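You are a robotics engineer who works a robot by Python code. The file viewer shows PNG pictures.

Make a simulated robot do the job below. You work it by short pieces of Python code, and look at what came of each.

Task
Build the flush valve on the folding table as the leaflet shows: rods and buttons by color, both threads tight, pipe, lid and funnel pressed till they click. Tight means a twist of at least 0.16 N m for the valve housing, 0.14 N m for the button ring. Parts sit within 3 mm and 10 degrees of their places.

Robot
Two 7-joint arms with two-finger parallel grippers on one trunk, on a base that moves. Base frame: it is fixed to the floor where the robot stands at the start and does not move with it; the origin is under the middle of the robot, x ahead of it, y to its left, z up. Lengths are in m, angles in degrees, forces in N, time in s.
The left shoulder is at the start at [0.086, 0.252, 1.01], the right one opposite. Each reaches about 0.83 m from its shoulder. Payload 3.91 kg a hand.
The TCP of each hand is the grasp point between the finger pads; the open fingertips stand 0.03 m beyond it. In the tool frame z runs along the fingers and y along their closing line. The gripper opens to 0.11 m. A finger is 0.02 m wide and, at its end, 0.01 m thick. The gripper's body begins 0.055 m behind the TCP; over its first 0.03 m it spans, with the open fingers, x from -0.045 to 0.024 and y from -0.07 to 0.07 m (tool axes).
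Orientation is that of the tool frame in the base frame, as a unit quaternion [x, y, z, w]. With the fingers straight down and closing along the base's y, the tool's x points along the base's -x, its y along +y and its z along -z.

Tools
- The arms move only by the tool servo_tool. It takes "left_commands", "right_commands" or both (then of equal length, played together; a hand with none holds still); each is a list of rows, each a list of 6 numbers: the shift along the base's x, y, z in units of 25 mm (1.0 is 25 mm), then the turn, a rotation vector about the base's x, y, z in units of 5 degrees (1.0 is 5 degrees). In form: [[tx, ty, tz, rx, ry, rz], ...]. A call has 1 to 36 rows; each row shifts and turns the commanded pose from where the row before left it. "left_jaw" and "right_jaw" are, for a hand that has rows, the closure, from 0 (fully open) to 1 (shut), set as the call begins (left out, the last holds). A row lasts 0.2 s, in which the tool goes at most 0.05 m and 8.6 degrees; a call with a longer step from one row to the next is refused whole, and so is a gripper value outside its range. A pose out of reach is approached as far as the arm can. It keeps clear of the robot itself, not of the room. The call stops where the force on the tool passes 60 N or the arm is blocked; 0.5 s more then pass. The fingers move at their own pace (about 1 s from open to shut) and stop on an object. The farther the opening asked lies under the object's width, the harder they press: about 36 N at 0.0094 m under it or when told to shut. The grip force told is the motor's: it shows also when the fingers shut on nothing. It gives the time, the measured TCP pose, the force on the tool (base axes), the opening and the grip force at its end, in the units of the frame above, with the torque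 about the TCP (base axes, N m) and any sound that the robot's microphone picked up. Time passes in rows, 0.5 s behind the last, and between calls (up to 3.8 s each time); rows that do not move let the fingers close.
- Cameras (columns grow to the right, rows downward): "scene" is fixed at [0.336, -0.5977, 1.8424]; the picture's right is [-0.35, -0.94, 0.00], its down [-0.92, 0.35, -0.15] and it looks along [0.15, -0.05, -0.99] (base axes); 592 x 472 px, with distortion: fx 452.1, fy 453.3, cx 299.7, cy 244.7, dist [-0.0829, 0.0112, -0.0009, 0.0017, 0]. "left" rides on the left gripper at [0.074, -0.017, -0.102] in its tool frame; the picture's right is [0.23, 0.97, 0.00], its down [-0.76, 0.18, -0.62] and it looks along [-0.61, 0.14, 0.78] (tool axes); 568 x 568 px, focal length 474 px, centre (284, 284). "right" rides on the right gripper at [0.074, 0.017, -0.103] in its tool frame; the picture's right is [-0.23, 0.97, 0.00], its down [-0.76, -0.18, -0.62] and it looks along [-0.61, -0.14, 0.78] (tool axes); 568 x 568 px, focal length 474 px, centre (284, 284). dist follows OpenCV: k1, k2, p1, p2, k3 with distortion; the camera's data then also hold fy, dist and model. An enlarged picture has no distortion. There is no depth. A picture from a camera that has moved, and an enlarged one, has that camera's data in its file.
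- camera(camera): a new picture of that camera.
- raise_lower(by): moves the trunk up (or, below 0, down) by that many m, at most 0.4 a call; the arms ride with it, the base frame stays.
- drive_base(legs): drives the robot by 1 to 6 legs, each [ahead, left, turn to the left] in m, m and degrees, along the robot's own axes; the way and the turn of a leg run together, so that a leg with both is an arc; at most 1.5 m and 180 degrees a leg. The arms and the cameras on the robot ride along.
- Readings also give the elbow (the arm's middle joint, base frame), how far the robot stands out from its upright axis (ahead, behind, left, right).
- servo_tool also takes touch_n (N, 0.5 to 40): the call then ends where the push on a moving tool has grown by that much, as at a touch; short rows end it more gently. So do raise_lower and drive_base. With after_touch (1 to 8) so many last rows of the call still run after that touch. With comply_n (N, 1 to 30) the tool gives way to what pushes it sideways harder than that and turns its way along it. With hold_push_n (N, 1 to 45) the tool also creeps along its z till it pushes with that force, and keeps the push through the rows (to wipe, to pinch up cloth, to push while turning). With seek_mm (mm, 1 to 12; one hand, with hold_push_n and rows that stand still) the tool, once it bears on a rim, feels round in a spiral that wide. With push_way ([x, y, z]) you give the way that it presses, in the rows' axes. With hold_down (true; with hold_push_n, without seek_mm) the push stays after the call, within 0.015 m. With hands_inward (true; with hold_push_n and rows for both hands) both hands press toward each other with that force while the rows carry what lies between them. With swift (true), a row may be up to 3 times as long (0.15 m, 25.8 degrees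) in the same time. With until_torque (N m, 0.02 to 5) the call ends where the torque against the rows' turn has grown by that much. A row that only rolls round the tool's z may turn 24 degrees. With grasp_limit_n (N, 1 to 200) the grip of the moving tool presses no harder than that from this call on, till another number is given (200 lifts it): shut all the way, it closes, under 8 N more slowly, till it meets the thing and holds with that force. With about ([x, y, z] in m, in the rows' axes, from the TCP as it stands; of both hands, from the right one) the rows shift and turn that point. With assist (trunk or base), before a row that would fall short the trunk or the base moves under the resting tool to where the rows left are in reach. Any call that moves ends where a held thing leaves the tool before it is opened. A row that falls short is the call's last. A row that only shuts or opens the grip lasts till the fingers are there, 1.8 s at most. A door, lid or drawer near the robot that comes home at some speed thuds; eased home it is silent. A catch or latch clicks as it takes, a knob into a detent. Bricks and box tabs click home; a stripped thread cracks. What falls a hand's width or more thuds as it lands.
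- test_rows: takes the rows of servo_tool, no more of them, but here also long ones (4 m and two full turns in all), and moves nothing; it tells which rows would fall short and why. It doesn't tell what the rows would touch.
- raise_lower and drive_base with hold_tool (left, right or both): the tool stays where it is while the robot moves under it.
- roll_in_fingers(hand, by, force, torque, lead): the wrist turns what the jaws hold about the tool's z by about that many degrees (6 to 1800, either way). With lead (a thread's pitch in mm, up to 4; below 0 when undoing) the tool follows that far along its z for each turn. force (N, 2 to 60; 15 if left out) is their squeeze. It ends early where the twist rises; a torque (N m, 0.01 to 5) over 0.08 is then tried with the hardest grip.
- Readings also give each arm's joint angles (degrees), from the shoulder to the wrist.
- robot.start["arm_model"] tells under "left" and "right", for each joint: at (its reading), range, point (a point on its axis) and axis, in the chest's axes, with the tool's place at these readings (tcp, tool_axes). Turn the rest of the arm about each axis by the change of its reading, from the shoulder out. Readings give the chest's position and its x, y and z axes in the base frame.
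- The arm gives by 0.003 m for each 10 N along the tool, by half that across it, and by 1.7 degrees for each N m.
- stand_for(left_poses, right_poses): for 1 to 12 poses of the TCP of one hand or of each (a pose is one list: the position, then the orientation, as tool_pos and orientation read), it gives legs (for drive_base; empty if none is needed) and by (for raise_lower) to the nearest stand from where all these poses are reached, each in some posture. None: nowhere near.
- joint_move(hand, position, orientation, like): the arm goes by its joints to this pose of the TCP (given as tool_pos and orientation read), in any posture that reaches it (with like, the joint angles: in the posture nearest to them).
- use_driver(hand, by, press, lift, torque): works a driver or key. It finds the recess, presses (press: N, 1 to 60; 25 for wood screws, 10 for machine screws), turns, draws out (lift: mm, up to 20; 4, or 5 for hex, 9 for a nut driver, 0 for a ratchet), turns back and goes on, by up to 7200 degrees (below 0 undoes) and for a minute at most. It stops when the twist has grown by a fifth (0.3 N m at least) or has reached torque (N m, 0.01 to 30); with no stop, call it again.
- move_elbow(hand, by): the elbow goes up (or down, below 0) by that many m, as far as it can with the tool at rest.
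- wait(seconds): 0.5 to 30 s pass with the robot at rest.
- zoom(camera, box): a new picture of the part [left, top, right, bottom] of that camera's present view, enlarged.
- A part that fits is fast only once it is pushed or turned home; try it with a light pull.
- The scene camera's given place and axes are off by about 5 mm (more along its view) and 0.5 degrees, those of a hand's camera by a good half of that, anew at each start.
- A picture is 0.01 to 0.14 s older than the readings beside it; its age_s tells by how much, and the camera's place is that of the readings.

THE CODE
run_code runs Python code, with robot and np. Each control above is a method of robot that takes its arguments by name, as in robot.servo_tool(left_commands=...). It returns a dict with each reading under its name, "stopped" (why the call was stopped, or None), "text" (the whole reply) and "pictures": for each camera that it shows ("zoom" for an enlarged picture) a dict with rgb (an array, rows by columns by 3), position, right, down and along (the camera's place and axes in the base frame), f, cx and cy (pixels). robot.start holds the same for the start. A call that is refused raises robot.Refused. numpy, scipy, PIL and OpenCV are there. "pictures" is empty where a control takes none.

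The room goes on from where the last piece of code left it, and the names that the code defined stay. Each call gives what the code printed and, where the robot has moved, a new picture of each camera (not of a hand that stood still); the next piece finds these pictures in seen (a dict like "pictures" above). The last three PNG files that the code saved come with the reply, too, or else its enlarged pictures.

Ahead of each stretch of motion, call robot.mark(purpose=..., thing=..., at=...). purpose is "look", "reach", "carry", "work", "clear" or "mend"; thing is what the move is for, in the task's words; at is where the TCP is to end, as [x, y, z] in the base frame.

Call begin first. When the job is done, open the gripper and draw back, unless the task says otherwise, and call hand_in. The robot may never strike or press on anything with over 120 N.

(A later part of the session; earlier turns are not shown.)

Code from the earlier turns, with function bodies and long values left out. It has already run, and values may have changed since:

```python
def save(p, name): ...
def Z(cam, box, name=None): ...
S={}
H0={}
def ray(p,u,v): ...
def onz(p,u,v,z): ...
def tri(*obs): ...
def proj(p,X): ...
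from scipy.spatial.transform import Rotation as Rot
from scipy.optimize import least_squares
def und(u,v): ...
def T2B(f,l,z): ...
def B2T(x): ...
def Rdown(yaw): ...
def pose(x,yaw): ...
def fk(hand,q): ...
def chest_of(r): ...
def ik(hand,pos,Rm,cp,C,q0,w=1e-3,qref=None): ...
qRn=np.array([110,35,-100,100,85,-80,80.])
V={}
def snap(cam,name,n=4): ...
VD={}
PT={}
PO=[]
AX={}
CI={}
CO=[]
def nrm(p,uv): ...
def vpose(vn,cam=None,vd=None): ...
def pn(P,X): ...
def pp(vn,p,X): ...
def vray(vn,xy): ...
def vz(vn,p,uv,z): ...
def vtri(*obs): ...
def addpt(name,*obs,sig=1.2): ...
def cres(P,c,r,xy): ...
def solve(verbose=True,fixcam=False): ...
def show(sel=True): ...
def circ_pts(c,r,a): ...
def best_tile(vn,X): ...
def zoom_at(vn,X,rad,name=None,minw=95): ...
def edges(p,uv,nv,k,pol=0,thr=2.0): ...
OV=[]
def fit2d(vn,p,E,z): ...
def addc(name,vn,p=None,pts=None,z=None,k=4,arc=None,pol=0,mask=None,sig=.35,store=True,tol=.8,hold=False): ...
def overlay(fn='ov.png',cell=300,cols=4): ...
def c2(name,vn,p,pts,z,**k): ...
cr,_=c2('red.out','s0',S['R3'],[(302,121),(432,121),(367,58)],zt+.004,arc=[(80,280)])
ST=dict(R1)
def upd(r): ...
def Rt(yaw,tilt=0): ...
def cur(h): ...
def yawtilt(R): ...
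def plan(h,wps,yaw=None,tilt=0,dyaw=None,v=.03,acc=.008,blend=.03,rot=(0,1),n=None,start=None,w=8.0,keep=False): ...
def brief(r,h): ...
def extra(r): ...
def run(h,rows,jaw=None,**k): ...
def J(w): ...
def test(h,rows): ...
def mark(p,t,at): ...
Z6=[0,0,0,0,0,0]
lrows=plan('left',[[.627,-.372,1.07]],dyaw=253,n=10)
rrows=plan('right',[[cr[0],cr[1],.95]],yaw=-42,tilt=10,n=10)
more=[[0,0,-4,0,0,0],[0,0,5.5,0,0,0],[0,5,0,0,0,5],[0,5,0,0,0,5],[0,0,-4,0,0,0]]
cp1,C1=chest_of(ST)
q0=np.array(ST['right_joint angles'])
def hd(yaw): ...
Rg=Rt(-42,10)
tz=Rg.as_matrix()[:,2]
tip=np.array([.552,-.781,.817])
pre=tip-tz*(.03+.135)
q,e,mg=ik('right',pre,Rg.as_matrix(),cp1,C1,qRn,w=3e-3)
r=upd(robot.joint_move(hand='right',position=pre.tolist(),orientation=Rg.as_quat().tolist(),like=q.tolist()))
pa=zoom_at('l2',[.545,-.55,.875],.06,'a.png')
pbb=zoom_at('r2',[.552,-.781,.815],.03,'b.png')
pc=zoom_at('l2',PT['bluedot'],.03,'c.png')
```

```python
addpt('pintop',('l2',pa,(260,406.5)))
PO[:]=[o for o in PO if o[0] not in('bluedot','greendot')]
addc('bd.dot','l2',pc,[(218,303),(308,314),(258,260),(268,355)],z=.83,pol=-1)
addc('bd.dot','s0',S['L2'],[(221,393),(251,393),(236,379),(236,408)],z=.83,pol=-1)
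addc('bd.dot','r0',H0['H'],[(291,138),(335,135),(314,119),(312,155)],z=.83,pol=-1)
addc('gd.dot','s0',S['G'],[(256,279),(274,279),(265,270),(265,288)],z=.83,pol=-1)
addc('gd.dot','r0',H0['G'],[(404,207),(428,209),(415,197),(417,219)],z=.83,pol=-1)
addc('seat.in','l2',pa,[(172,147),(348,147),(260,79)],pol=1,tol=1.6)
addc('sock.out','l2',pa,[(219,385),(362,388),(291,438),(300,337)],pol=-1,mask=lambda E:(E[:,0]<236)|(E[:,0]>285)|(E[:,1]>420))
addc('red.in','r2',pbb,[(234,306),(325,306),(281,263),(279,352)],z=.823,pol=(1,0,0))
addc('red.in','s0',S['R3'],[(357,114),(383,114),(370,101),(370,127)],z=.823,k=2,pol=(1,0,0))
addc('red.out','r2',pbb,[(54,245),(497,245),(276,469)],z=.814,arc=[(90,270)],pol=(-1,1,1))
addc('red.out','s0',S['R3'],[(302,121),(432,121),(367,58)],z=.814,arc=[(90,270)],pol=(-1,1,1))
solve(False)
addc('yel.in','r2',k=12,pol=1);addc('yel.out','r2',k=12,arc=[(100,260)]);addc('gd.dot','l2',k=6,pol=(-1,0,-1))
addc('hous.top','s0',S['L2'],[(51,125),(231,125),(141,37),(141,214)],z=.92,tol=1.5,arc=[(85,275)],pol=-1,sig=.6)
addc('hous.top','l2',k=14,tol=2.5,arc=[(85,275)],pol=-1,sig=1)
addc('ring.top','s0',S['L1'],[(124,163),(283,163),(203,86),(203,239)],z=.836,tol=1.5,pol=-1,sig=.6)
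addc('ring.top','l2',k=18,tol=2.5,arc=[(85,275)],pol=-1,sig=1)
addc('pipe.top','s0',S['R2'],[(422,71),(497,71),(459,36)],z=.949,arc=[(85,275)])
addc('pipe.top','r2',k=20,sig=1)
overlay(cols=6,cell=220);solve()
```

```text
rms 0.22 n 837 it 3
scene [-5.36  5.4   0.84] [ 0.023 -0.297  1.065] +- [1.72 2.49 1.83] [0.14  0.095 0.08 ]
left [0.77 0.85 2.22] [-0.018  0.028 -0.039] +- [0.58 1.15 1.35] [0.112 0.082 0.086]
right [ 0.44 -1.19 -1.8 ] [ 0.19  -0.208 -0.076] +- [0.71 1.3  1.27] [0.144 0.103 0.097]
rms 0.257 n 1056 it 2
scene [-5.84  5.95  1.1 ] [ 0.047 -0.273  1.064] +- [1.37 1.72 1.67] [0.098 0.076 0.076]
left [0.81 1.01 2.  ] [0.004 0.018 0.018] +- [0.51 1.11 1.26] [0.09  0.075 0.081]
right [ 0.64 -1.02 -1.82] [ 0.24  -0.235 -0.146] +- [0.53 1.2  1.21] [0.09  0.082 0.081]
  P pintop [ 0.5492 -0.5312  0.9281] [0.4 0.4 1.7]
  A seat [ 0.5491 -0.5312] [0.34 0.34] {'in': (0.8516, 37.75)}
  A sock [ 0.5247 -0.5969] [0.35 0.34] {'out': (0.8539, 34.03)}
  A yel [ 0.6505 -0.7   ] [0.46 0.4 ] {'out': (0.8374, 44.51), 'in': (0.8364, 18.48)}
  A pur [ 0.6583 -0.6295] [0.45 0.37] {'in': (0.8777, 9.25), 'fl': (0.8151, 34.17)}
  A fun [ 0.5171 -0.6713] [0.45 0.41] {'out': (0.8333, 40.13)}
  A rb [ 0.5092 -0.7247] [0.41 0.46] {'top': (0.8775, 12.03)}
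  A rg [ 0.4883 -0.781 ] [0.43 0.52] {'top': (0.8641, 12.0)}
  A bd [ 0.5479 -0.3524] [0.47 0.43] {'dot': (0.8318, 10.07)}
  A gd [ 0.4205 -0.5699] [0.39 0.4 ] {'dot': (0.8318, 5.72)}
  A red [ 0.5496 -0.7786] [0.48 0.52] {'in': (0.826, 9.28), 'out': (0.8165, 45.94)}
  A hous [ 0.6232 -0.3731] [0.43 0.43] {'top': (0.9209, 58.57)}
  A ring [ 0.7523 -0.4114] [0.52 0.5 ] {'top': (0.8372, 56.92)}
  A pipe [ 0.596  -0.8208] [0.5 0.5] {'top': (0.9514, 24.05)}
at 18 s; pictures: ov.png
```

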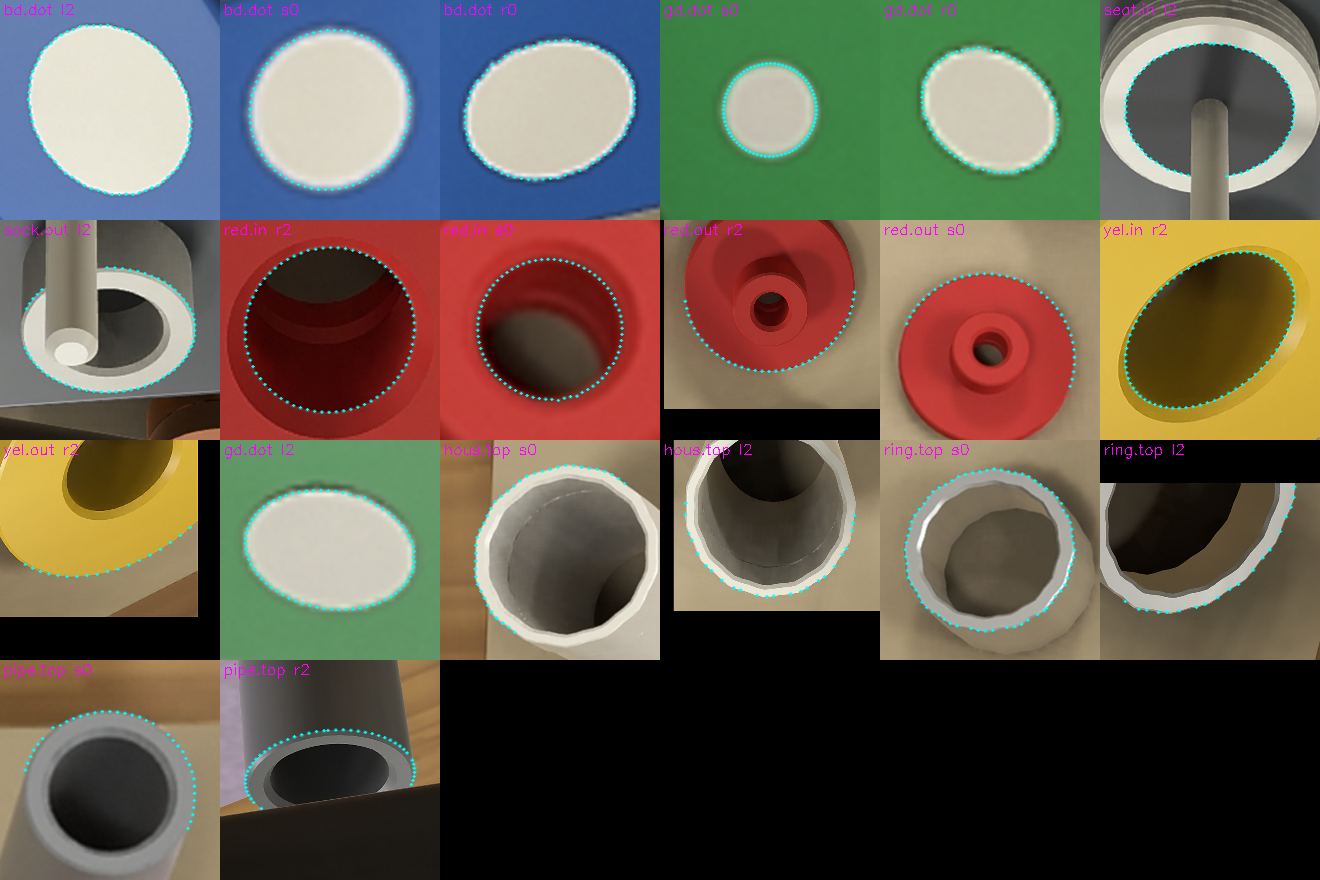

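```python
fa=Z('right',[60,205,160,305],'a.png');fb=Z('right',[440,130,540,230],'b.png')
def toolray(vn,h,p,uv):
    o,d=vray(vn,nrm(p,uv));P,R=cur(h);return R.inv().apply(o-P),R.inv().apply(d)
for uv,y in (((110,226),-.055),((135,270),-.055),((463,152),.055),((463,209),.055)):
    o,d=toolray('r2','right',V['r2']['full'],uv);print(o+d*(y-o[1])/d[1])
Z('scene',[40,125,170,245],'c.png')
```

```text
[ 0.0108 -0.055   0.0282]
[-0.0079 -0.055   0.029 ]
[0.011  0.055  0.0273]
[-0.008   0.055   0.0274]
at 18 s; pictures: a.png, b.png, c.png
```

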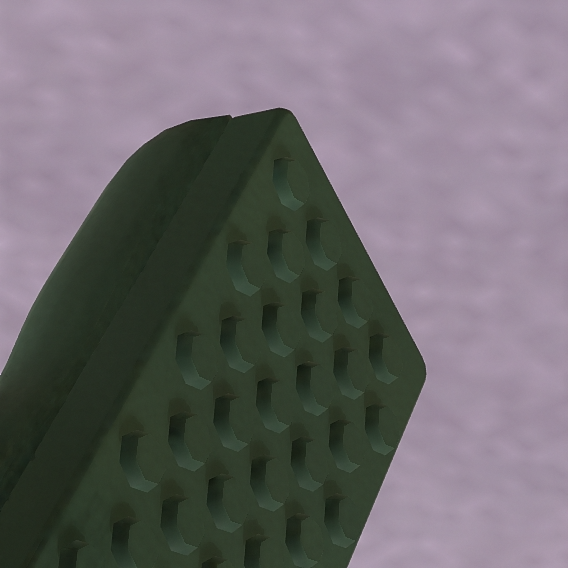

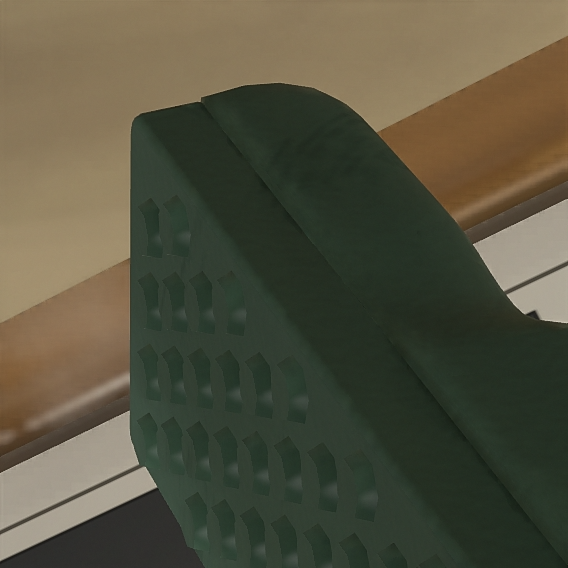

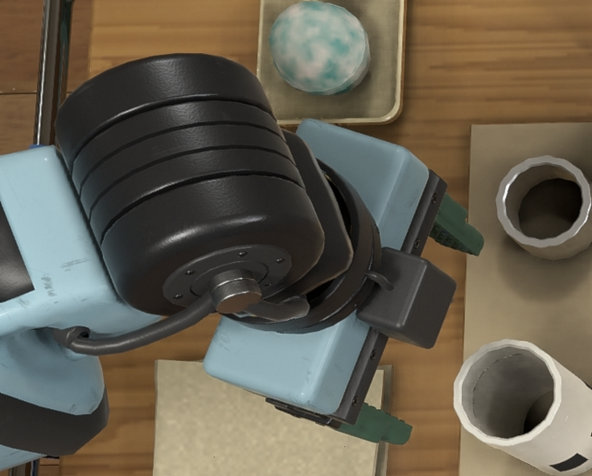

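```python
tip=np.r_[AX['red'],.8198];g=tip-tz*.03-hd(-42)*.001;print(g)
mark('reach','red seal',g)
rows=plan('right',[g],yaw=-42,tilt=10,v=.022,acc=.006);print(len(rows))
r=run('right',rows,jaw=J(.04))
snap('right','r3');p=zoom_at('r3',np.r_[AX['red'],.82],.032,'a.png')
```

```text
[ 0.545  -0.7744  0.8493]
11
right t 20.1 pos [0.5448, -0.773, 0.8488] yaw -42.0 tilt 10.1 F [-0.2, 0.1, -0.1] T [0.0, -0.03, 0.02] w 0.0402 gf 0.0 q [105.5, 41.7, -97.9, 100.7, 69.9, -76.4, 84.7]
   >> right joints allow a turn about the tool's z of: [90.0, -260.0]
at 20 s; pictures: scene, right, a.png
```

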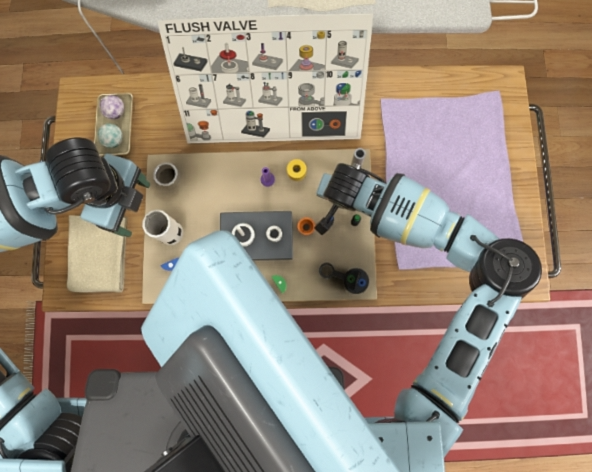

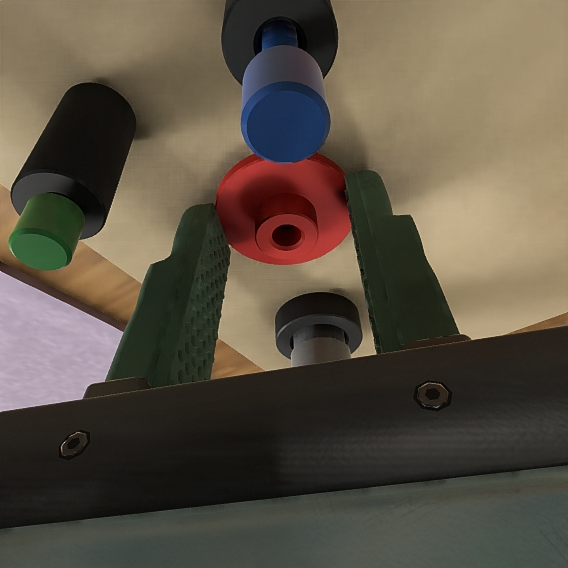

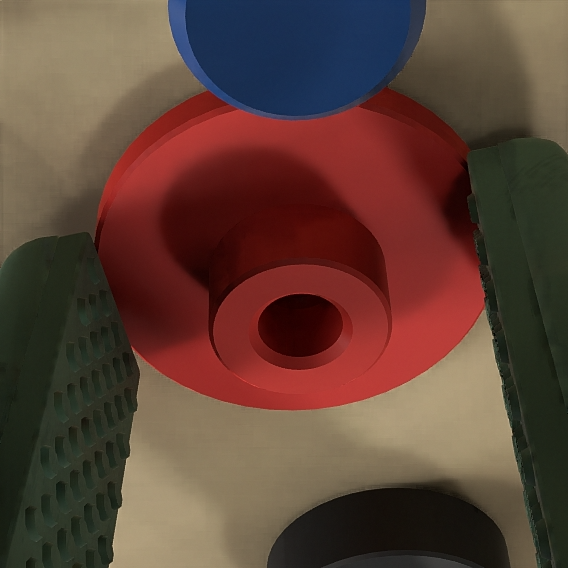

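```python
addc('red.in','r3',p,[(258,325),(343,325),(302,294),(300,357)],pol=(1,0,0))
addc('red.out','r3',p,[(140,352),(295,409),(470,325)],arc=[(125,235)],pol=(-1,1,1))
prb=zoom_at('r3',np.r_[AX['rb'],.877],.009,'a.png');prg=zoom_at('r3',np.r_[AX['rg'],.864],.011,'b.png')
addc('rb.top','r3',prb,k=40,arc=[(95,265)],sig=2,tol=1.5);addc('rg.top','r3',prg,k=30,arc=[(95,265)],sig=2,tol=1.5);addc('rg.top','r2',k=10,arc=[(95,265)],sig=.7)
overlay(cols=5,cell=220);solve(['red','rb','rg','seat'])
def intool(h,X): P,R=cur(h);return R.inv().apply(np.asarray(X)-P)
print(intool('right',np.r_[AX['red'],CI['red.out'][0]]))
print({k:(v[:3]*1e3).round(2) for k,v in VD.items()})
r=run('right',[Z6],jaw=1)
```

```text
rms 0.29 n 1182 it 6
scene [-4.98  6.1   1.62] [ 0.075 -0.325  1.007] +- [1.26 1.57 1.56] [0.088 0.07  0.071]
left [0.62 1.72 1.94] [ 0.053  0.065 -0.038] +- [0.49 1.05 1.24] [0.076 0.071 0.078]
right [-0.11 -1.14 -1.86] [ 0.184 -0.148 -0.146] +- [0.41 1.16 1.17] [0.073 0.062 0.074]
  high rg.top r3 0.84
  A seat [ 0.5492 -0.5313] [0.34 0.34] {'in': (0.8521, 37.72)}
  A rb [ 0.5095 -0.7245] [0.38 0.4 ] {'top': (0.8784, 12.01)}
  A rg [ 0.4886 -0.7807] [0.39 0.41] {'top': (0.8654, 11.93)}
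  A red [ 0.5501 -0.7784] [0.42 0.43] {'in': (0.8264, 9.28), 'out': (0.8169, 45.93)}
[-0.0018 -0.0004  0.0327]
{'l1': array([ 0.  ,  0.02, -0.15]), 'r0': array([ 0.  , -0.05,  0.13]), 's0': array([0., 0., 0.]), 'l2': array([-0.02, -0.04,  0.16]), 'r2': array([0.62, 0.23, 0.02]), 'r3': array([-0.42, -0.18, -0.15])}
right t 20.9 pos [0.5454, -0.7738, 0.8484] yaw -42.0 tilt 10.1 F [-0.4, 1.0, 2.0] T [0.05, -0.04, 0.01] w 0.0188 gf 35.8 q [105.5, 41.7, -97.8, 100.8, 69.9, -76.4, 84.7]
   >> left_mean force: [0.03, 0.03, 0.16]
   >> right_mean force: [-0.37, 0.21, 1.36]
   >> right joints allow a turn about the tool's z of: [90.0, -260.0]
at 21 s; pictures: scene, right, a.png, b.png, ov.png
```

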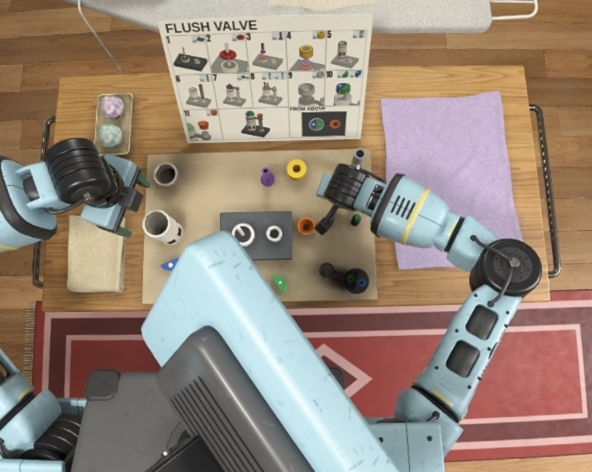

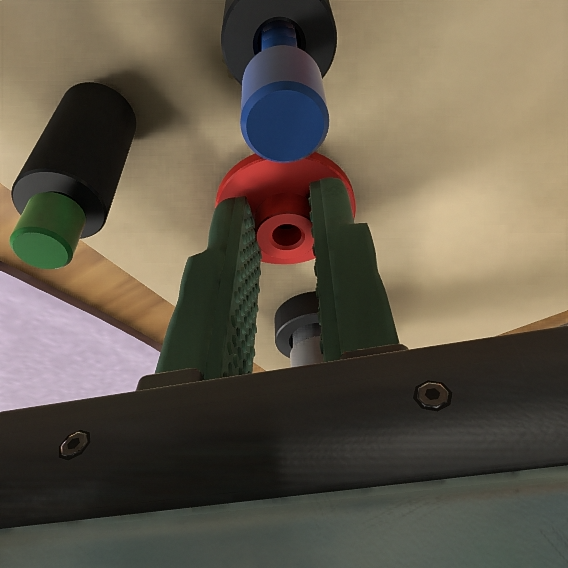

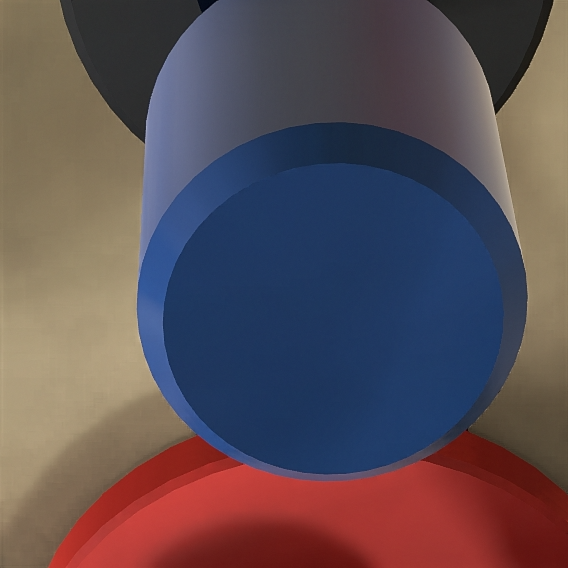

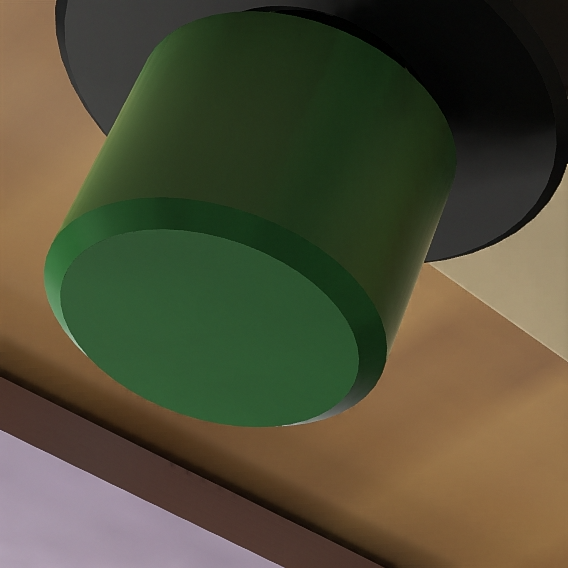

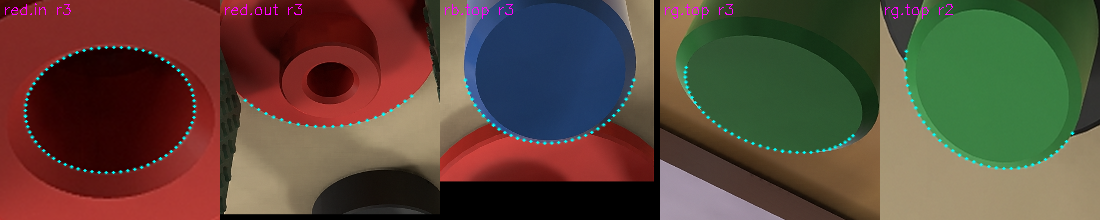

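```python
src=open('ba.py').read()
s2=src[src.index('def nrm'):].replace("[.0003]*3","[.0005]*3").replace("EXTRA=[]\n","").replace("SD={}\n","").replace("OV=[]\n","")
s2=s2.replace("tol=.8,hold=False):","tol=.8,cr=None):").replace("    else: c,r=np.r_[AX[ax]","    elif cr is not None: c,r=np.array(cr[0],float),cr[1]\n    else: c,r=np.r_[AX[ax]")
open('ba2.py','w').write(s2);exec(s2)
CO[:]=[o for o in CO if not(o[0]=='rg.top' and o[1]=='r3')]
addc('rg.top','r3',prg,[(44,275),(165,197),(387,345)],arc=[(-90,90)],sig=2,tol=1.5);OV.clear()
solve(['red','seat'])
def partfit(obs,c0,tiltsd=3.,extra=None):
    """obs: (view, xy, h, r): circles at height h on the part's axis. Returns origin, axis direction"""
    def f(x):
        Rp=Rot.from_rotvec([x[3],x[4],0]).as_matrix();out=[x[3:5]/np.radians(tiltsd)]
        for vn,xy,h,r in obs:
            o,R=vpose(vn);out.append(cres((Rp.T@(o-x[:3]),Rp.T@R),np.array([0,0,h]),r,xy)/(2e-4*np.sqrt(len(xy)/3)))
        if extra: out.append(extra(x[:3],Rp[:,2]))
        return np.concatenate(out)
    s=least_squares(f,np.r_[c0,0,0],x_scale=[1e-3]*3+[1e-2]*2);sd=np.sqrt(np.diag(np.linalg.inv(s.jac.T@s.jac)))
    a=Rot.from_rotvec([s.x[3],s.x[4],0]).as_matrix()[:,2]
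    print('part',s.x[:3],'lean deg',np.degrees(a[:2]).round(2),'rms',np.sqrt(np.mean(s.fun**2)).round(2),'sd',(sd[:3]*1e3).round(2),np.degrees(sd[3:]).round(2));return s.x[:3],a
snap('right','r4');p=zoom_at('r4',np.r_[AX['red'],.82],.028)
o1=addc('red.in','r4',p,k=14,pol=(1,0,0),store=False);o2=addc('red.out','r4',p,k=14,pol=(-1,1,1),arc=[(155,205)],store=False)
X,a=partfit([('r4',o1[2],CI['red.in'][0]-CI['red.out'][0]+.0035,CI['red.in'][1]),('r4',o2[2],.0035,CI['red.out'][1])],np.r_[AX['red'],.813])
HOLD=intool('right',X);print(HOLD);OV.clear()
yaw=5;tgt=np.r_[AX['seat'],.938]-Rt(yaw,10).apply(HOLD);p0=cur('right')[0]
mark('carry','red seal onto the pin',tgt-[0,0,.085])
rows=plan('right',[p0+[0,0,.135],tgt+[0,0,.012],tgt],yaw=yaw,tilt=10,blend=[.06,.02],rot=(.25,.95));print(len(rows));test('right',rows)
r=run('right',rows)
snap('right','r5');snap('left','l2b')
```

```text
rms 0.253 n 1182 it 1
scene [-5.18  5.9   1.72] [ 0.064 -0.314  1.002] +- [1.33 1.59 1.76] [0.089 0.073 0.086]
left [0.61 1.74 1.97] [ 0.058  0.064 -0.041] +- [0.6  1.08 1.3 ] [0.077 0.077 0.087]
right [ 0.04 -0.99 -1.71] [ 0.215 -0.167 -0.16 ] +- [0.54 1.18 1.23] [0.081 0.074 0.082]
  A seat [ 0.5492 -0.5313] [0.46 0.46] {'in': (0.8522, 37.71)}
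  A red [ 0.5501 -0.7784] [0.54 0.56] {'in': (0.8262, 9.27), 'out': (0.8167, 45.96)}
part [ 0.5504 -0.7784  0.8127] lean deg [-0.07 -0.06] rms 0.07 sd [0.33 0.43 0.56] [0.17 0.19]
[-0.0004 -0.      0.0364]
19
test: every row is in reach
right t 25.0 pos [0.5416, -0.5298, 0.973] yaw 4.8 tilt 10.0 F [-0.2, 0.4, -0.4] T [-0.01, 0.03, 0.0] w 0.0188 gf 35.4 q [116.9, 15.8, -90.8, 107.3, 82.4, -85.2, 66.8]
   >> right joints allow a turn about the tool's z of: [110.0, -230.0]
at 25 s; pictures: scene, right, 188_zoom.png, 189_zoom.png, 190_zoom.png
```

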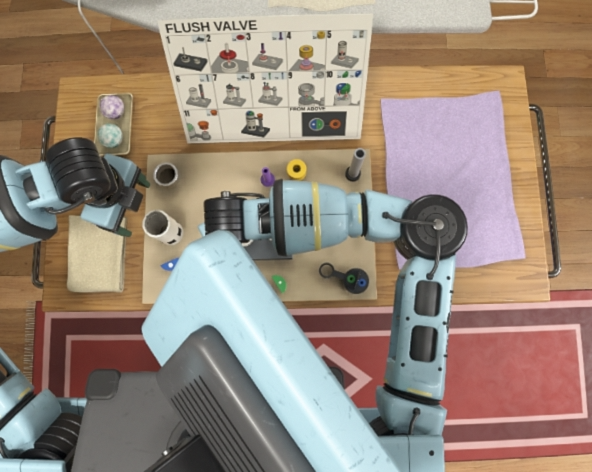

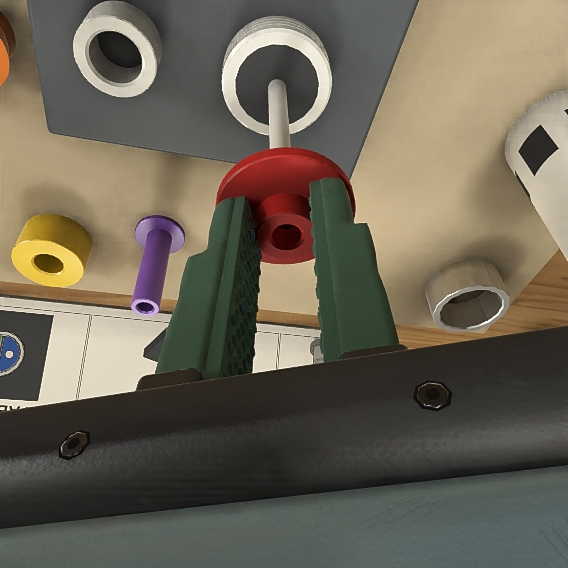

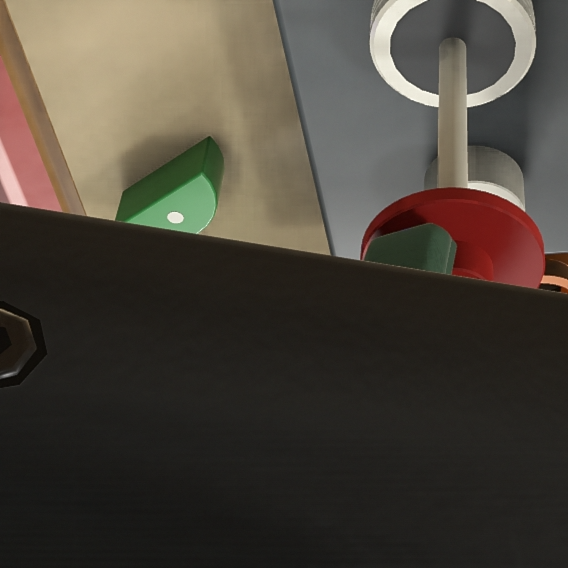

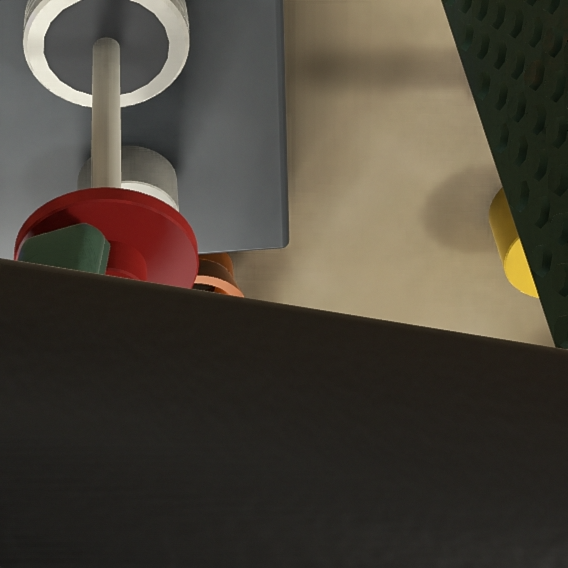

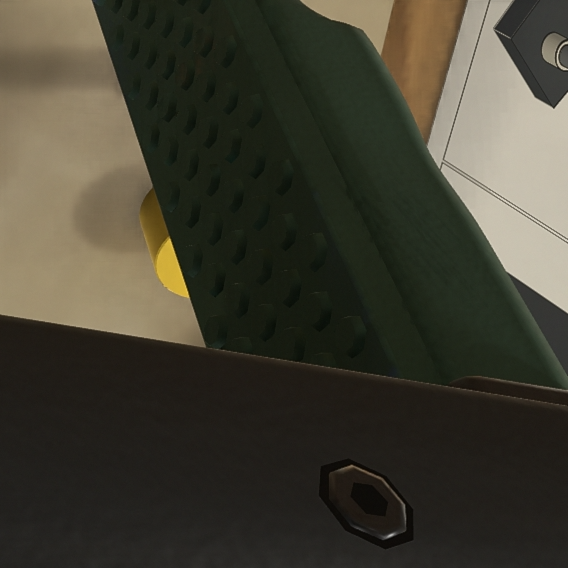

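```python
def C3(n): return np.r_[AX[n.split('.')[0]],CI[n][0]]
for n,rad in (('seat.in',.027),('sock.out',.022),('yel.in',.03),('pur.in',.015)): zoom_at('r5',C3(n),rad)
addc('seat.in','r5',k=14,pol=1,tol=2.2,sig=.5);addc('sock.out','r5',k=14,pol=-1,arc=[(90,270)]);addc('yel.in','r5',k=8,pol=1);addc('pur.in','r5',k=8,pol=1);addc('yel.out','r5',k=8,arc=[(95,265)])
addc('seat.in','l2b',k=6,pol=1,tol=1.5);addc('bd.dot','l2b',k=6,pol=-1);addc('gd.dot','l2b',k=4,pol=(-1,0,-1))
solve(['seat','sock','pur','yel','pintop']);print(VD['r5'],VD['l2b'])
P,R=cur('right');X0=P+R.apply(HOLD);p=zoom_at('r5',X0+[0,0,.007],.028)
o1=addc('red.in','r5',p,k=14,pol=(1,0,0),store=False,cr=(X0+[0,0,.013],.00464));o2=addc('red.out','r5',p,k=14,pol=(-1,1,1),arc=[(155,205)],store=False,cr=(X0+[0,0,.0035],.023))
pl=zoom_at('l2b',X0,.03);o3=addc('red.bot','l2b',pl,k=8,pol=(-1,1,1),arc=[(-75,75)],store=False,cr=(X0+[0,0,.0005],.023))
X,a=partfit([('r5',o1[2],.013,.00464),('r5',o2[2],.0035,.023)],X0)
X,a=partfit([('r5',o1[2],.013,.00464),('r5',o2[2],.0035,.023),('l2b',o3[2],.0007,.023)],X0)
print('off',(X[:2]-AX['seat'])*1e3);overlay(cols=6,cell=200)
```

```text
rms 0.571 n 1386 it 11
scene [-5.18  5.78  1.98] [ 0.073 -0.316  0.97 ] +- [1.32 1.53 1.7 ] [0.085 0.072 0.08 ]
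left [0.42 1.99 2.04] [ 0.07   0.113 -0.032] +- [0.57 1.06 1.24] [0.073 0.073 0.082]
right [ 0.48 -0.77 -1.58] [ 0.227 -0.173 -0.203] +- [0.46 1.16 1.14] [0.068 0.067 0.073]
  high pur.in s0 1.93
  high pur.in l1 3.0
  high pur.in r5 1.46
  P pintop [ 0.5494 -0.5314  0.9288] [0.4 0.4 1.6]
  A seat [ 0.5494 -0.5314] [0.39 0.38] {'in': (0.8523, 37.73)}
  A sock [ 0.5251 -0.597 ] [0.39 0.37] {'out': (0.8545, 34.0)}
  A yel [ 0.6511 -0.6998] [0.49 0.45] {'out': (0.8377, 44.53), 'in': (0.8367, 18.46)}
  A pur [ 0.6584 -0.6293] [0.47 0.42] {'in': (0.8792, 10.87), 'fl': (0.8158, 34.17)}
[-0.0001  0.0008  0.0003 -0.0004 -0.0004  0.0003] [ 0.0001 -0.      0.0001 -0.0002 -0.0002 -0.0004]
part [ 0.5495 -0.5308  0.9383] lean deg [0.28 0.09] rms 0.07 sd [0.54 0.07 0.58] [0.23 0.16]
part [ 0.5502 -0.5309  0.9375] lean deg [0.01 0.46] rms 0.69 sd [0.04 0.05 0.05] [0.22 0.08]
off [0.8306 0.4706]
at 25 s; pictures: ov.png
```

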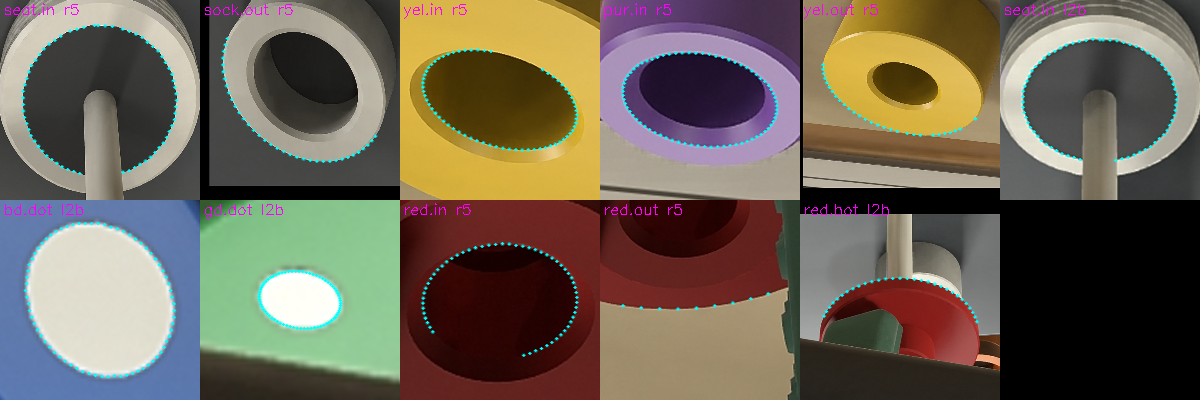

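```python
CO[:]=[o for o in CO if not(o[0]=='pur.in' and o[1]=='r5')];solve(False)
addc('pur.in','r5',k=4,pol=1);solve(['seat','pur'])
X,a=partfit([('r5',o1[2],.013,.00464),('r5',o2[2],.0035,.023),('l2b',o3[2],.0007,.023)],X0);OV.clear()
d=AX['seat']-X[:2];print(d*1e3)
def down_rows(dxy,dz,step=.005,first=.002):
    rows=[[dxy[0]/.025,dxy[1]/.025,-first/.025,0,0,0]];rest=dz-first;n=int(np.ceil(rest/step))
    return rows+[[0,0,-rest/n/.025,0,0,0]]*n
p0=cur('right')[0];mark('carry','red seal onto the pin',p0+np.r_[d,-.085])
rows=down_rows(d,.080)+[[0,0,-.06,0,0,0]]*5
r=run('right',rows,touch_n=3)
```

```text
rms 0.265 n 1362 it 2
scene [-5.58  5.56  1.94] [ 0.063 -0.292  0.972] +- [1.3  1.53 1.7 ] [0.085 0.071 0.081]
left [0.66 2.01 2.06] [ 0.068  0.081 -0.046] +- [0.56 1.06 1.24] [0.073 0.072 0.082]
right [ 0.53 -0.8  -1.67] [ 0.196 -0.184 -0.205] +- [0.46 1.16 1.14] [0.07  0.067 0.075]
rms 0.265 n 1386 it 1
scene [-5.6   5.58  1.95] [ 0.064 -0.291  0.971] +- [1.3  1.53 1.7 ] [0.085 0.071 0.08 ]
left [0.66 2.   2.07] [ 0.067  0.081 -0.047] +- [0.56 1.06 1.24] [0.073 0.071 0.081]
right [ 0.54 -0.79 -1.67] [ 0.197 -0.184 -0.206] +- [0.46 1.16 1.13] [0.068 0.067 0.073]
  A seat [ 0.5494 -0.5314] [0.39 0.38] {'in': (0.8523, 37.74)}
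  A pur [ 0.6586 -0.6294] [0.47 0.42] {'in': (0.8782, 9.27), 'fl': (0.8156, 34.15)}
part [ 0.5503 -0.5309  0.9375] lean deg [-0.04  0.43] rms 0.62 sd [0.04 0.05 0.05] [0.22 0.08]
[-0.8491 -0.4982]
right t 28.1 pos [0.5423, -0.532, 0.924] yaw 4.8 tilt 10.0 F [-0.2, 0.1, -0.1] T [0.03, -0.01, 0.0] w 0.0188 gf 35.4 q [111.9, 15.8, -94.2, 107.0, 76.4, -82.1, 67.2]
   >> right joints allow a turn about the tool's z of: [120.0, -240.0]
   >> stopped in row 13 (right hand): the force on the tool changed by as much as was asked; the commanded pose now lies on the row's line, as far along as the tool got
at 28 s; pictures: scene, right
```

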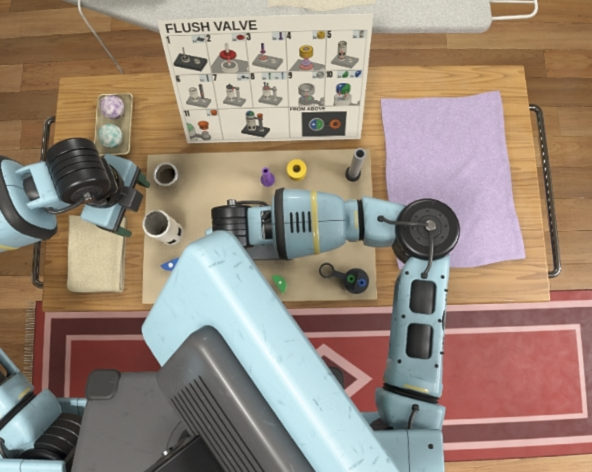

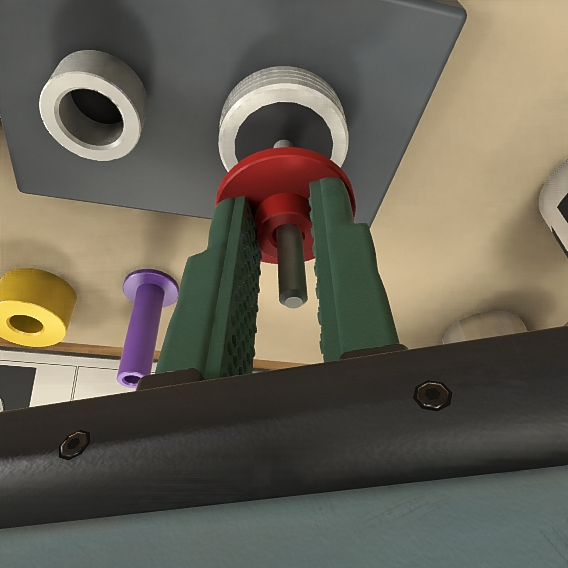

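```python
def view(cam,name):
    V[name]=dict(cam=cam,full=robot.camera(camera=cam)['pictures'][cam],tiles=[]);return V[name]
view('right','r6')
for n,rad in (('seat.in',.027),('sock.out',.022),('yel.in',.03)): zoom_at('r6',C3(n),rad)
ppin=zoom_at('r6',PT['pintop'],.008,'a.png')
P,R=cur('right');X0=P+R.apply(HOLD);p=zoom_at('r6',X0+[0,0,.013],.012,'b.png')
addc('seat.in','r6',k=14,pol=1,tol=2.2,sig=.6,arc=[(-100,100)]);addc('sock.out','r6',k=14,pol=-1,arc=[(90,270)]);addc('yel.out','r6',k=8,arc=[(95,265)])
overlay();solve(['seat']);print(VD['r6'],pp('r6',ppin,PT['pintop']))
rows=[[0,0,-.2,0,0,0]]*6+[[0,0,-.08,0,0,0]]*4
r=run('right',rows,touch_n=6)
```

```text
rms 0.271 n 1464 it 3
scene [-5.36  5.73  1.72] [ 0.054 -0.304  0.99 ] +- [1.29 1.51 1.69] [0.084 0.07  0.078]
left [0.61 1.84 1.99] [ 0.069  0.066 -0.037] +- [0.55 1.05 1.21] [0.072 0.071 0.08 ]
right [ 0.1  -1.01 -1.74] [ 0.197 -0.165 -0.193] +- [0.43 1.15 1.1 ] [0.066 0.065 0.07 ]
  A seat [ 0.5492 -0.5313] [0.38 0.37] {'in': (0.8521, 37.76)}
[ 0.0001 -0.0007 -0.      0.0002  0.0001  0.0006] [308.7424 281.0567]
right t 30.9 pos [0.5413, -0.533, 0.889] yaw 4.8 tilt 10.0 F [-0.1, 0.4, 0.1] T [0.0, 0.02, 0.01] w 0.0188 gf 35.8 q [108.4, 15.5, -96.5, 105.8, 72.2, -79.8, 67.2]
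   >> right joints allow a turn about the tool's z of: [130.0, -240.0]
   >> stopped in row 10 (right hand): the force on the tool changed by as much as was asked; the commanded pose now lies on the row's line, as far along as the tool got
at 31 s; pictures: scene, right, a.png, b.png, ov.png
```

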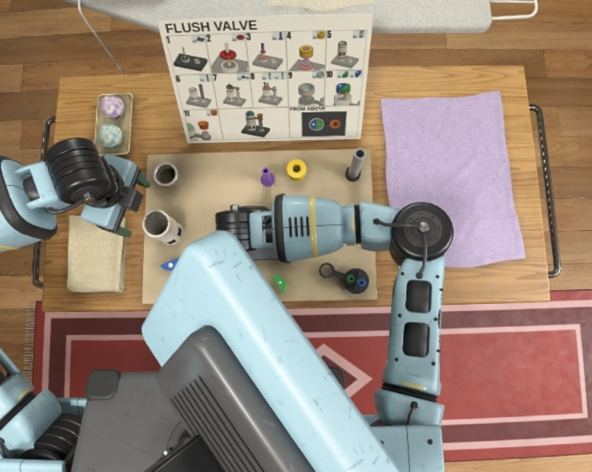

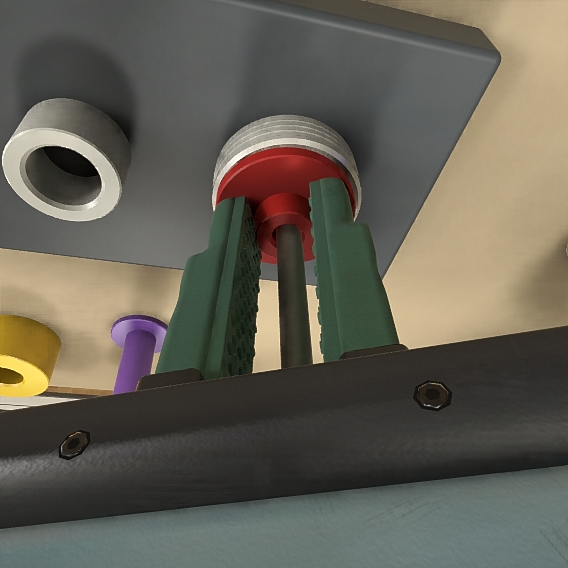

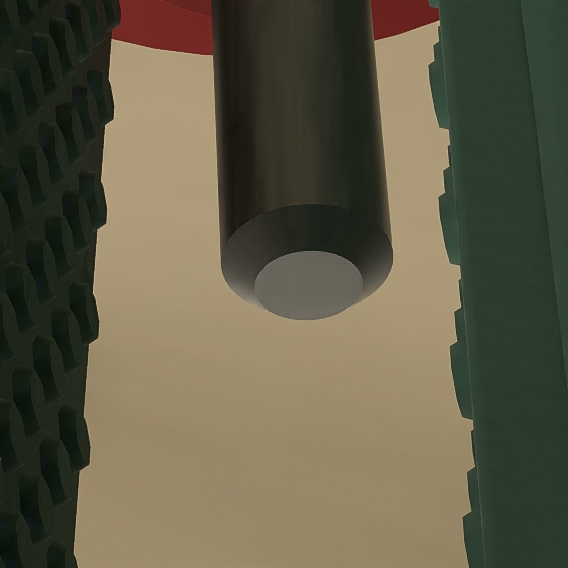

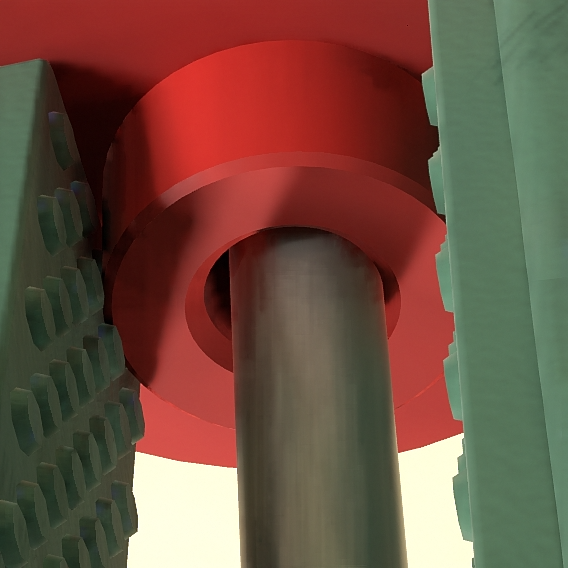

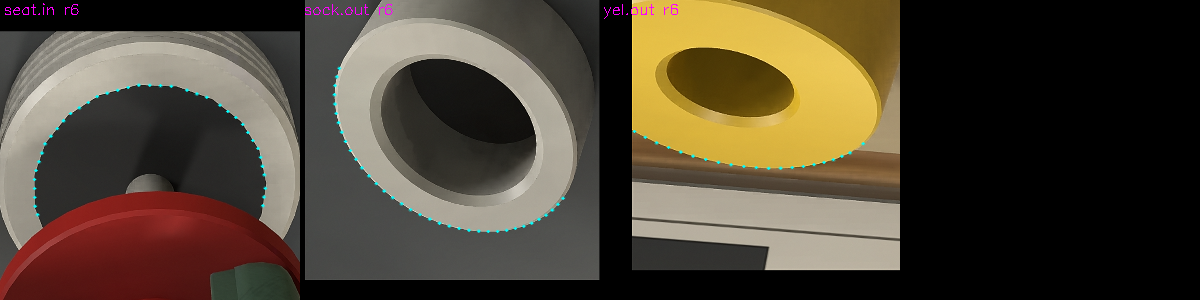

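```python
addpt('pintop',('r6',ppin,(308,285)),sig=3)
mark('clear','red seal',cur('right')[0]+[0,0,.01])
r=run('right',[Z6,[0,0,.15,0,0,0],[0,0,.25,0,0,0]],jaw=J(.038))
g=np.r_[AX['pur'],.888];p0=cur('right')[0]
mark('reach','purple tube',g)
rows=plan('right',[np.r_[p0[:2],.98],np.r_[g[:2],.945],g],yaw=-10,tilt=0,blend=[.02,.03],rot=(.3,.85));print(len(rows));test('right',rows)
r=run('right',rows)
view('right','r7');p=zoom_at('r7',C3('pur.in'),.012,'a.png');p2=zoom_at('r7',C3('pur.fl'),.022,'b.png');zoom_at('r7',C3('yel.in'),.03)
addc('pur.in','r7',p,k=16,pol=1,sig=1);addc('pur.fl','r7',p2,k=14,arc=[(70,110),(250,290)],store=False);addc('yel.in','r7',k=10,pol=1);addc('yel.out','r7',k=12,arc=[(95,265)]);overlay()
print(intool('right',C3('pur.in')))
```

```text
right t 32.2 pos [0.5419, -0.5329, 0.8994] yaw 4.8 tilt 10.0 F [0.0, -0.2, 1.1] T [0.01, 0.0, 0.05] w 0.0377 gf 0.0 q [109.2, 15.6, -95.6, 106.3, 73.3, -80.8, 67.3]
   >> right joints allow a turn about the tool's z of: [120.0, -240.0]
15
test: every row is in reach
right t 35.5 pos [0.6578, -0.6289, 0.8865] yaw -10.0 tilt -0.2 F [-0.3, 0.0, 1.2] T [-0.01, 0.02, 0.01] w 0.0377 gf 0.0 q [107.7, 10.1, -91.8, 66.2, 84.8, -84.3, 46.0]
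   >> right joints allow a turn about the tool's z of: [120.0, -210.0]
[-0.0007 -0.0003  0.0084]
at 36 s; pictures: scene, right, a.png, b.png, ov.png
```

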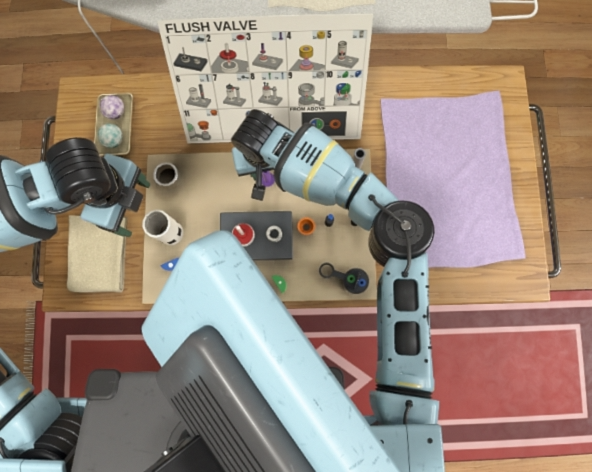

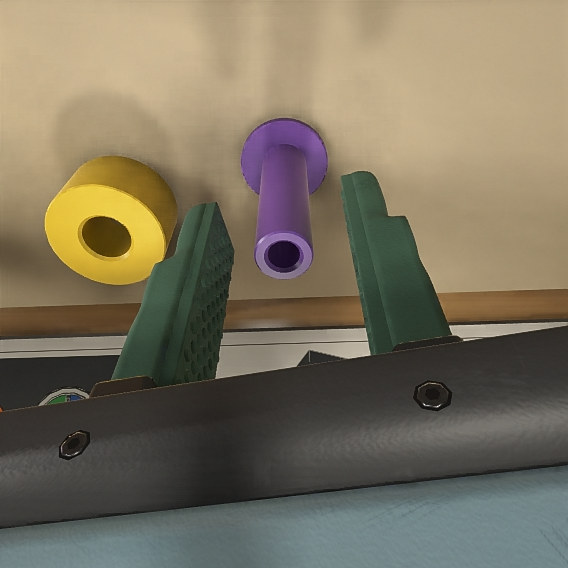

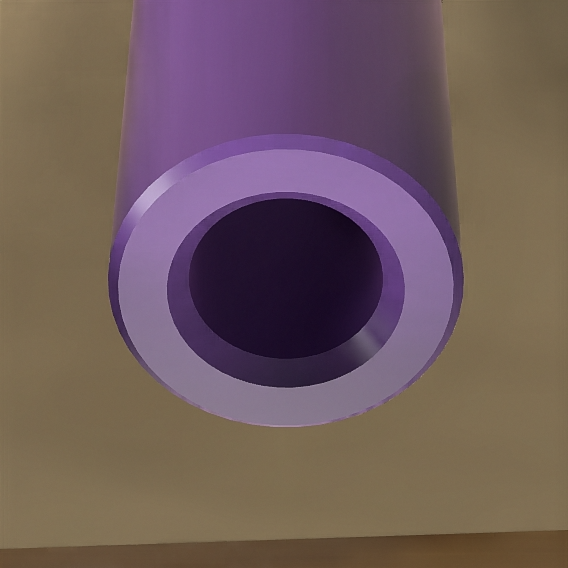

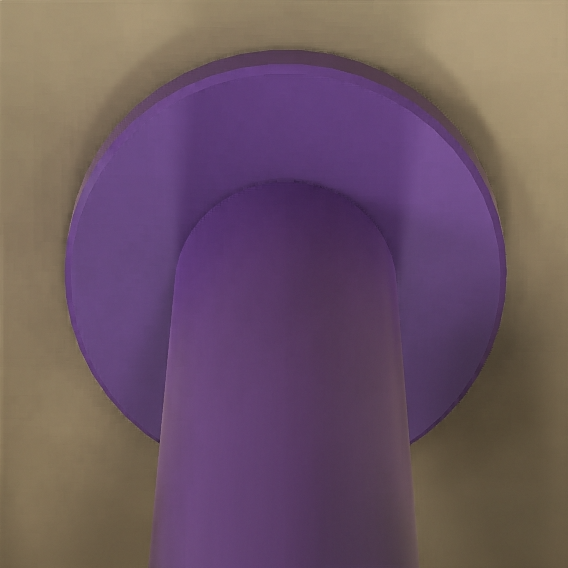

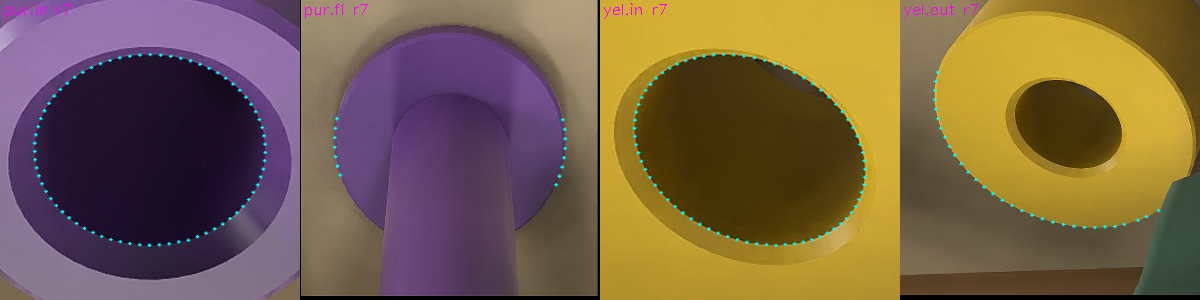

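```python
addc('pur.fl','r7',p2,k=14,arc=[(90,145),(215,270)]);solve(['pur','yel','seat']);OV.clear()
ZT=.8127
r=run('right',[Z6],jaw=1)
def held(h,vn,X0,feats,ov=False,tiltsd=3.):
    """feats: (h, r, zoom radius, kwargs)"""
    obs=[]
    for hh,rr,zr,kw in feats:
        c=X0+[0,0,hh];p=zoom_at(vn,c,zr);o=addc('h.%d'%round(hh*1e3),vn,p,store=False,cr=(c,rr),**{'k':14,**kw})
        if o is not None: obs.append((vn,o[2],hh,rr))
    if ov: overlay()
    OV.clear();X,a=partfit(obs,X0,tiltsd);return X,a,obs
FP=[(CI['pur.in'][0]-ZT,CI['pur.in'][1],.012,dict(pol=1)),(CI['pur.fl'][0]-ZT,CI['pur.fl'][1],.022,dict(pol=(0,1,-1),arc=[(85,125),(235,275)]))]
view('right','r8');X,a,_=held('right','r8',np.r_[AX['pur'],ZT],FP,ov=True)
HOLD=intool('right',X);print(HOLD)
yaw=5;tgt=np.r_[AX['seat'],.937]-Rt(yaw,0).apply(HOLD);p0=cur('right')[0]
mark('carry','purple tube onto the pin',tgt-[0,0,.07])
rows=plan('right',[p0+[0,0,.135],tgt+[0,0,.014],tgt],yaw=yaw,tilt=0,blend=[.05,.02],rot=(.2,.95));print(len(rows));test('right',rows)
r=run('right',rows)
```

```text
rms 0.272 n 1568 it 2
scene [-5.34  5.51  1.63] [ 0.041 -0.305  0.993] +- [1.26 1.43 1.67] [0.08  0.068 0.076]
left [0.59 1.91 1.94] [ 0.077  0.068 -0.034] +- [0.54 0.96 1.16] [0.067 0.069 0.077]
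right [ 0.12 -0.98 -1.81] [ 0.188 -0.162 -0.197] +- [0.41 1.03 1.04] [0.059 0.058 0.065]
  A seat [ 0.5492 -0.5313] [0.37 0.36] {'in': (0.8521, 37.76)}
  A yel [ 0.6507 -0.6998] [0.46 0.43] {'out': (0.8378, 44.54), 'in': (0.8368, 18.47)}
  A pur [ 0.6584 -0.6294] [0.45 0.41] {'in': (0.8781, 9.28), 'fl': (0.8157, 34.0)}
right t 36.3 pos [0.6578, -0.6288, 0.8864] yaw -10.0 tilt -0.2 F [0.5, -0.5, 0.7] T [0.0, 0.03, 0.0] w 0.0159 gf 36.5 q [107.7, 10.1, -91.9, 66.2, 84.8, -84.2, 46.0]
   >> left_mean force: [0.05, -0.37, -0.23]
   >> right_mean force: [0.03, 0.11, 0.21]
   >> right joints allow a turn about the tool's z of: [120.0, -210.0]
part [ 0.6583 -0.6292  0.8124] lean deg [0.05 0.12] rms 0.09 sd [0.2  0.09 0.27] [0.04 0.08]
[-0.0009 -0.0004  0.074 ]
16
test: every row is in reach
right t 39.9 pos [0.5492, -0.5306, 1.0116] yaw 5.3 tilt 0.0 F [1.0, 0.2, 0.1] T [-0.02, -0.01, 0.0] w 0.0159 gf 36.0 q [118.6, 11.9, -86.1, 96.9, 94.0, -94.1, 59.6]
   >> right joints allow a turn about the tool's z of: [110.0, -230.0]
at 40 s; pictures: scene, right, ov.png
```

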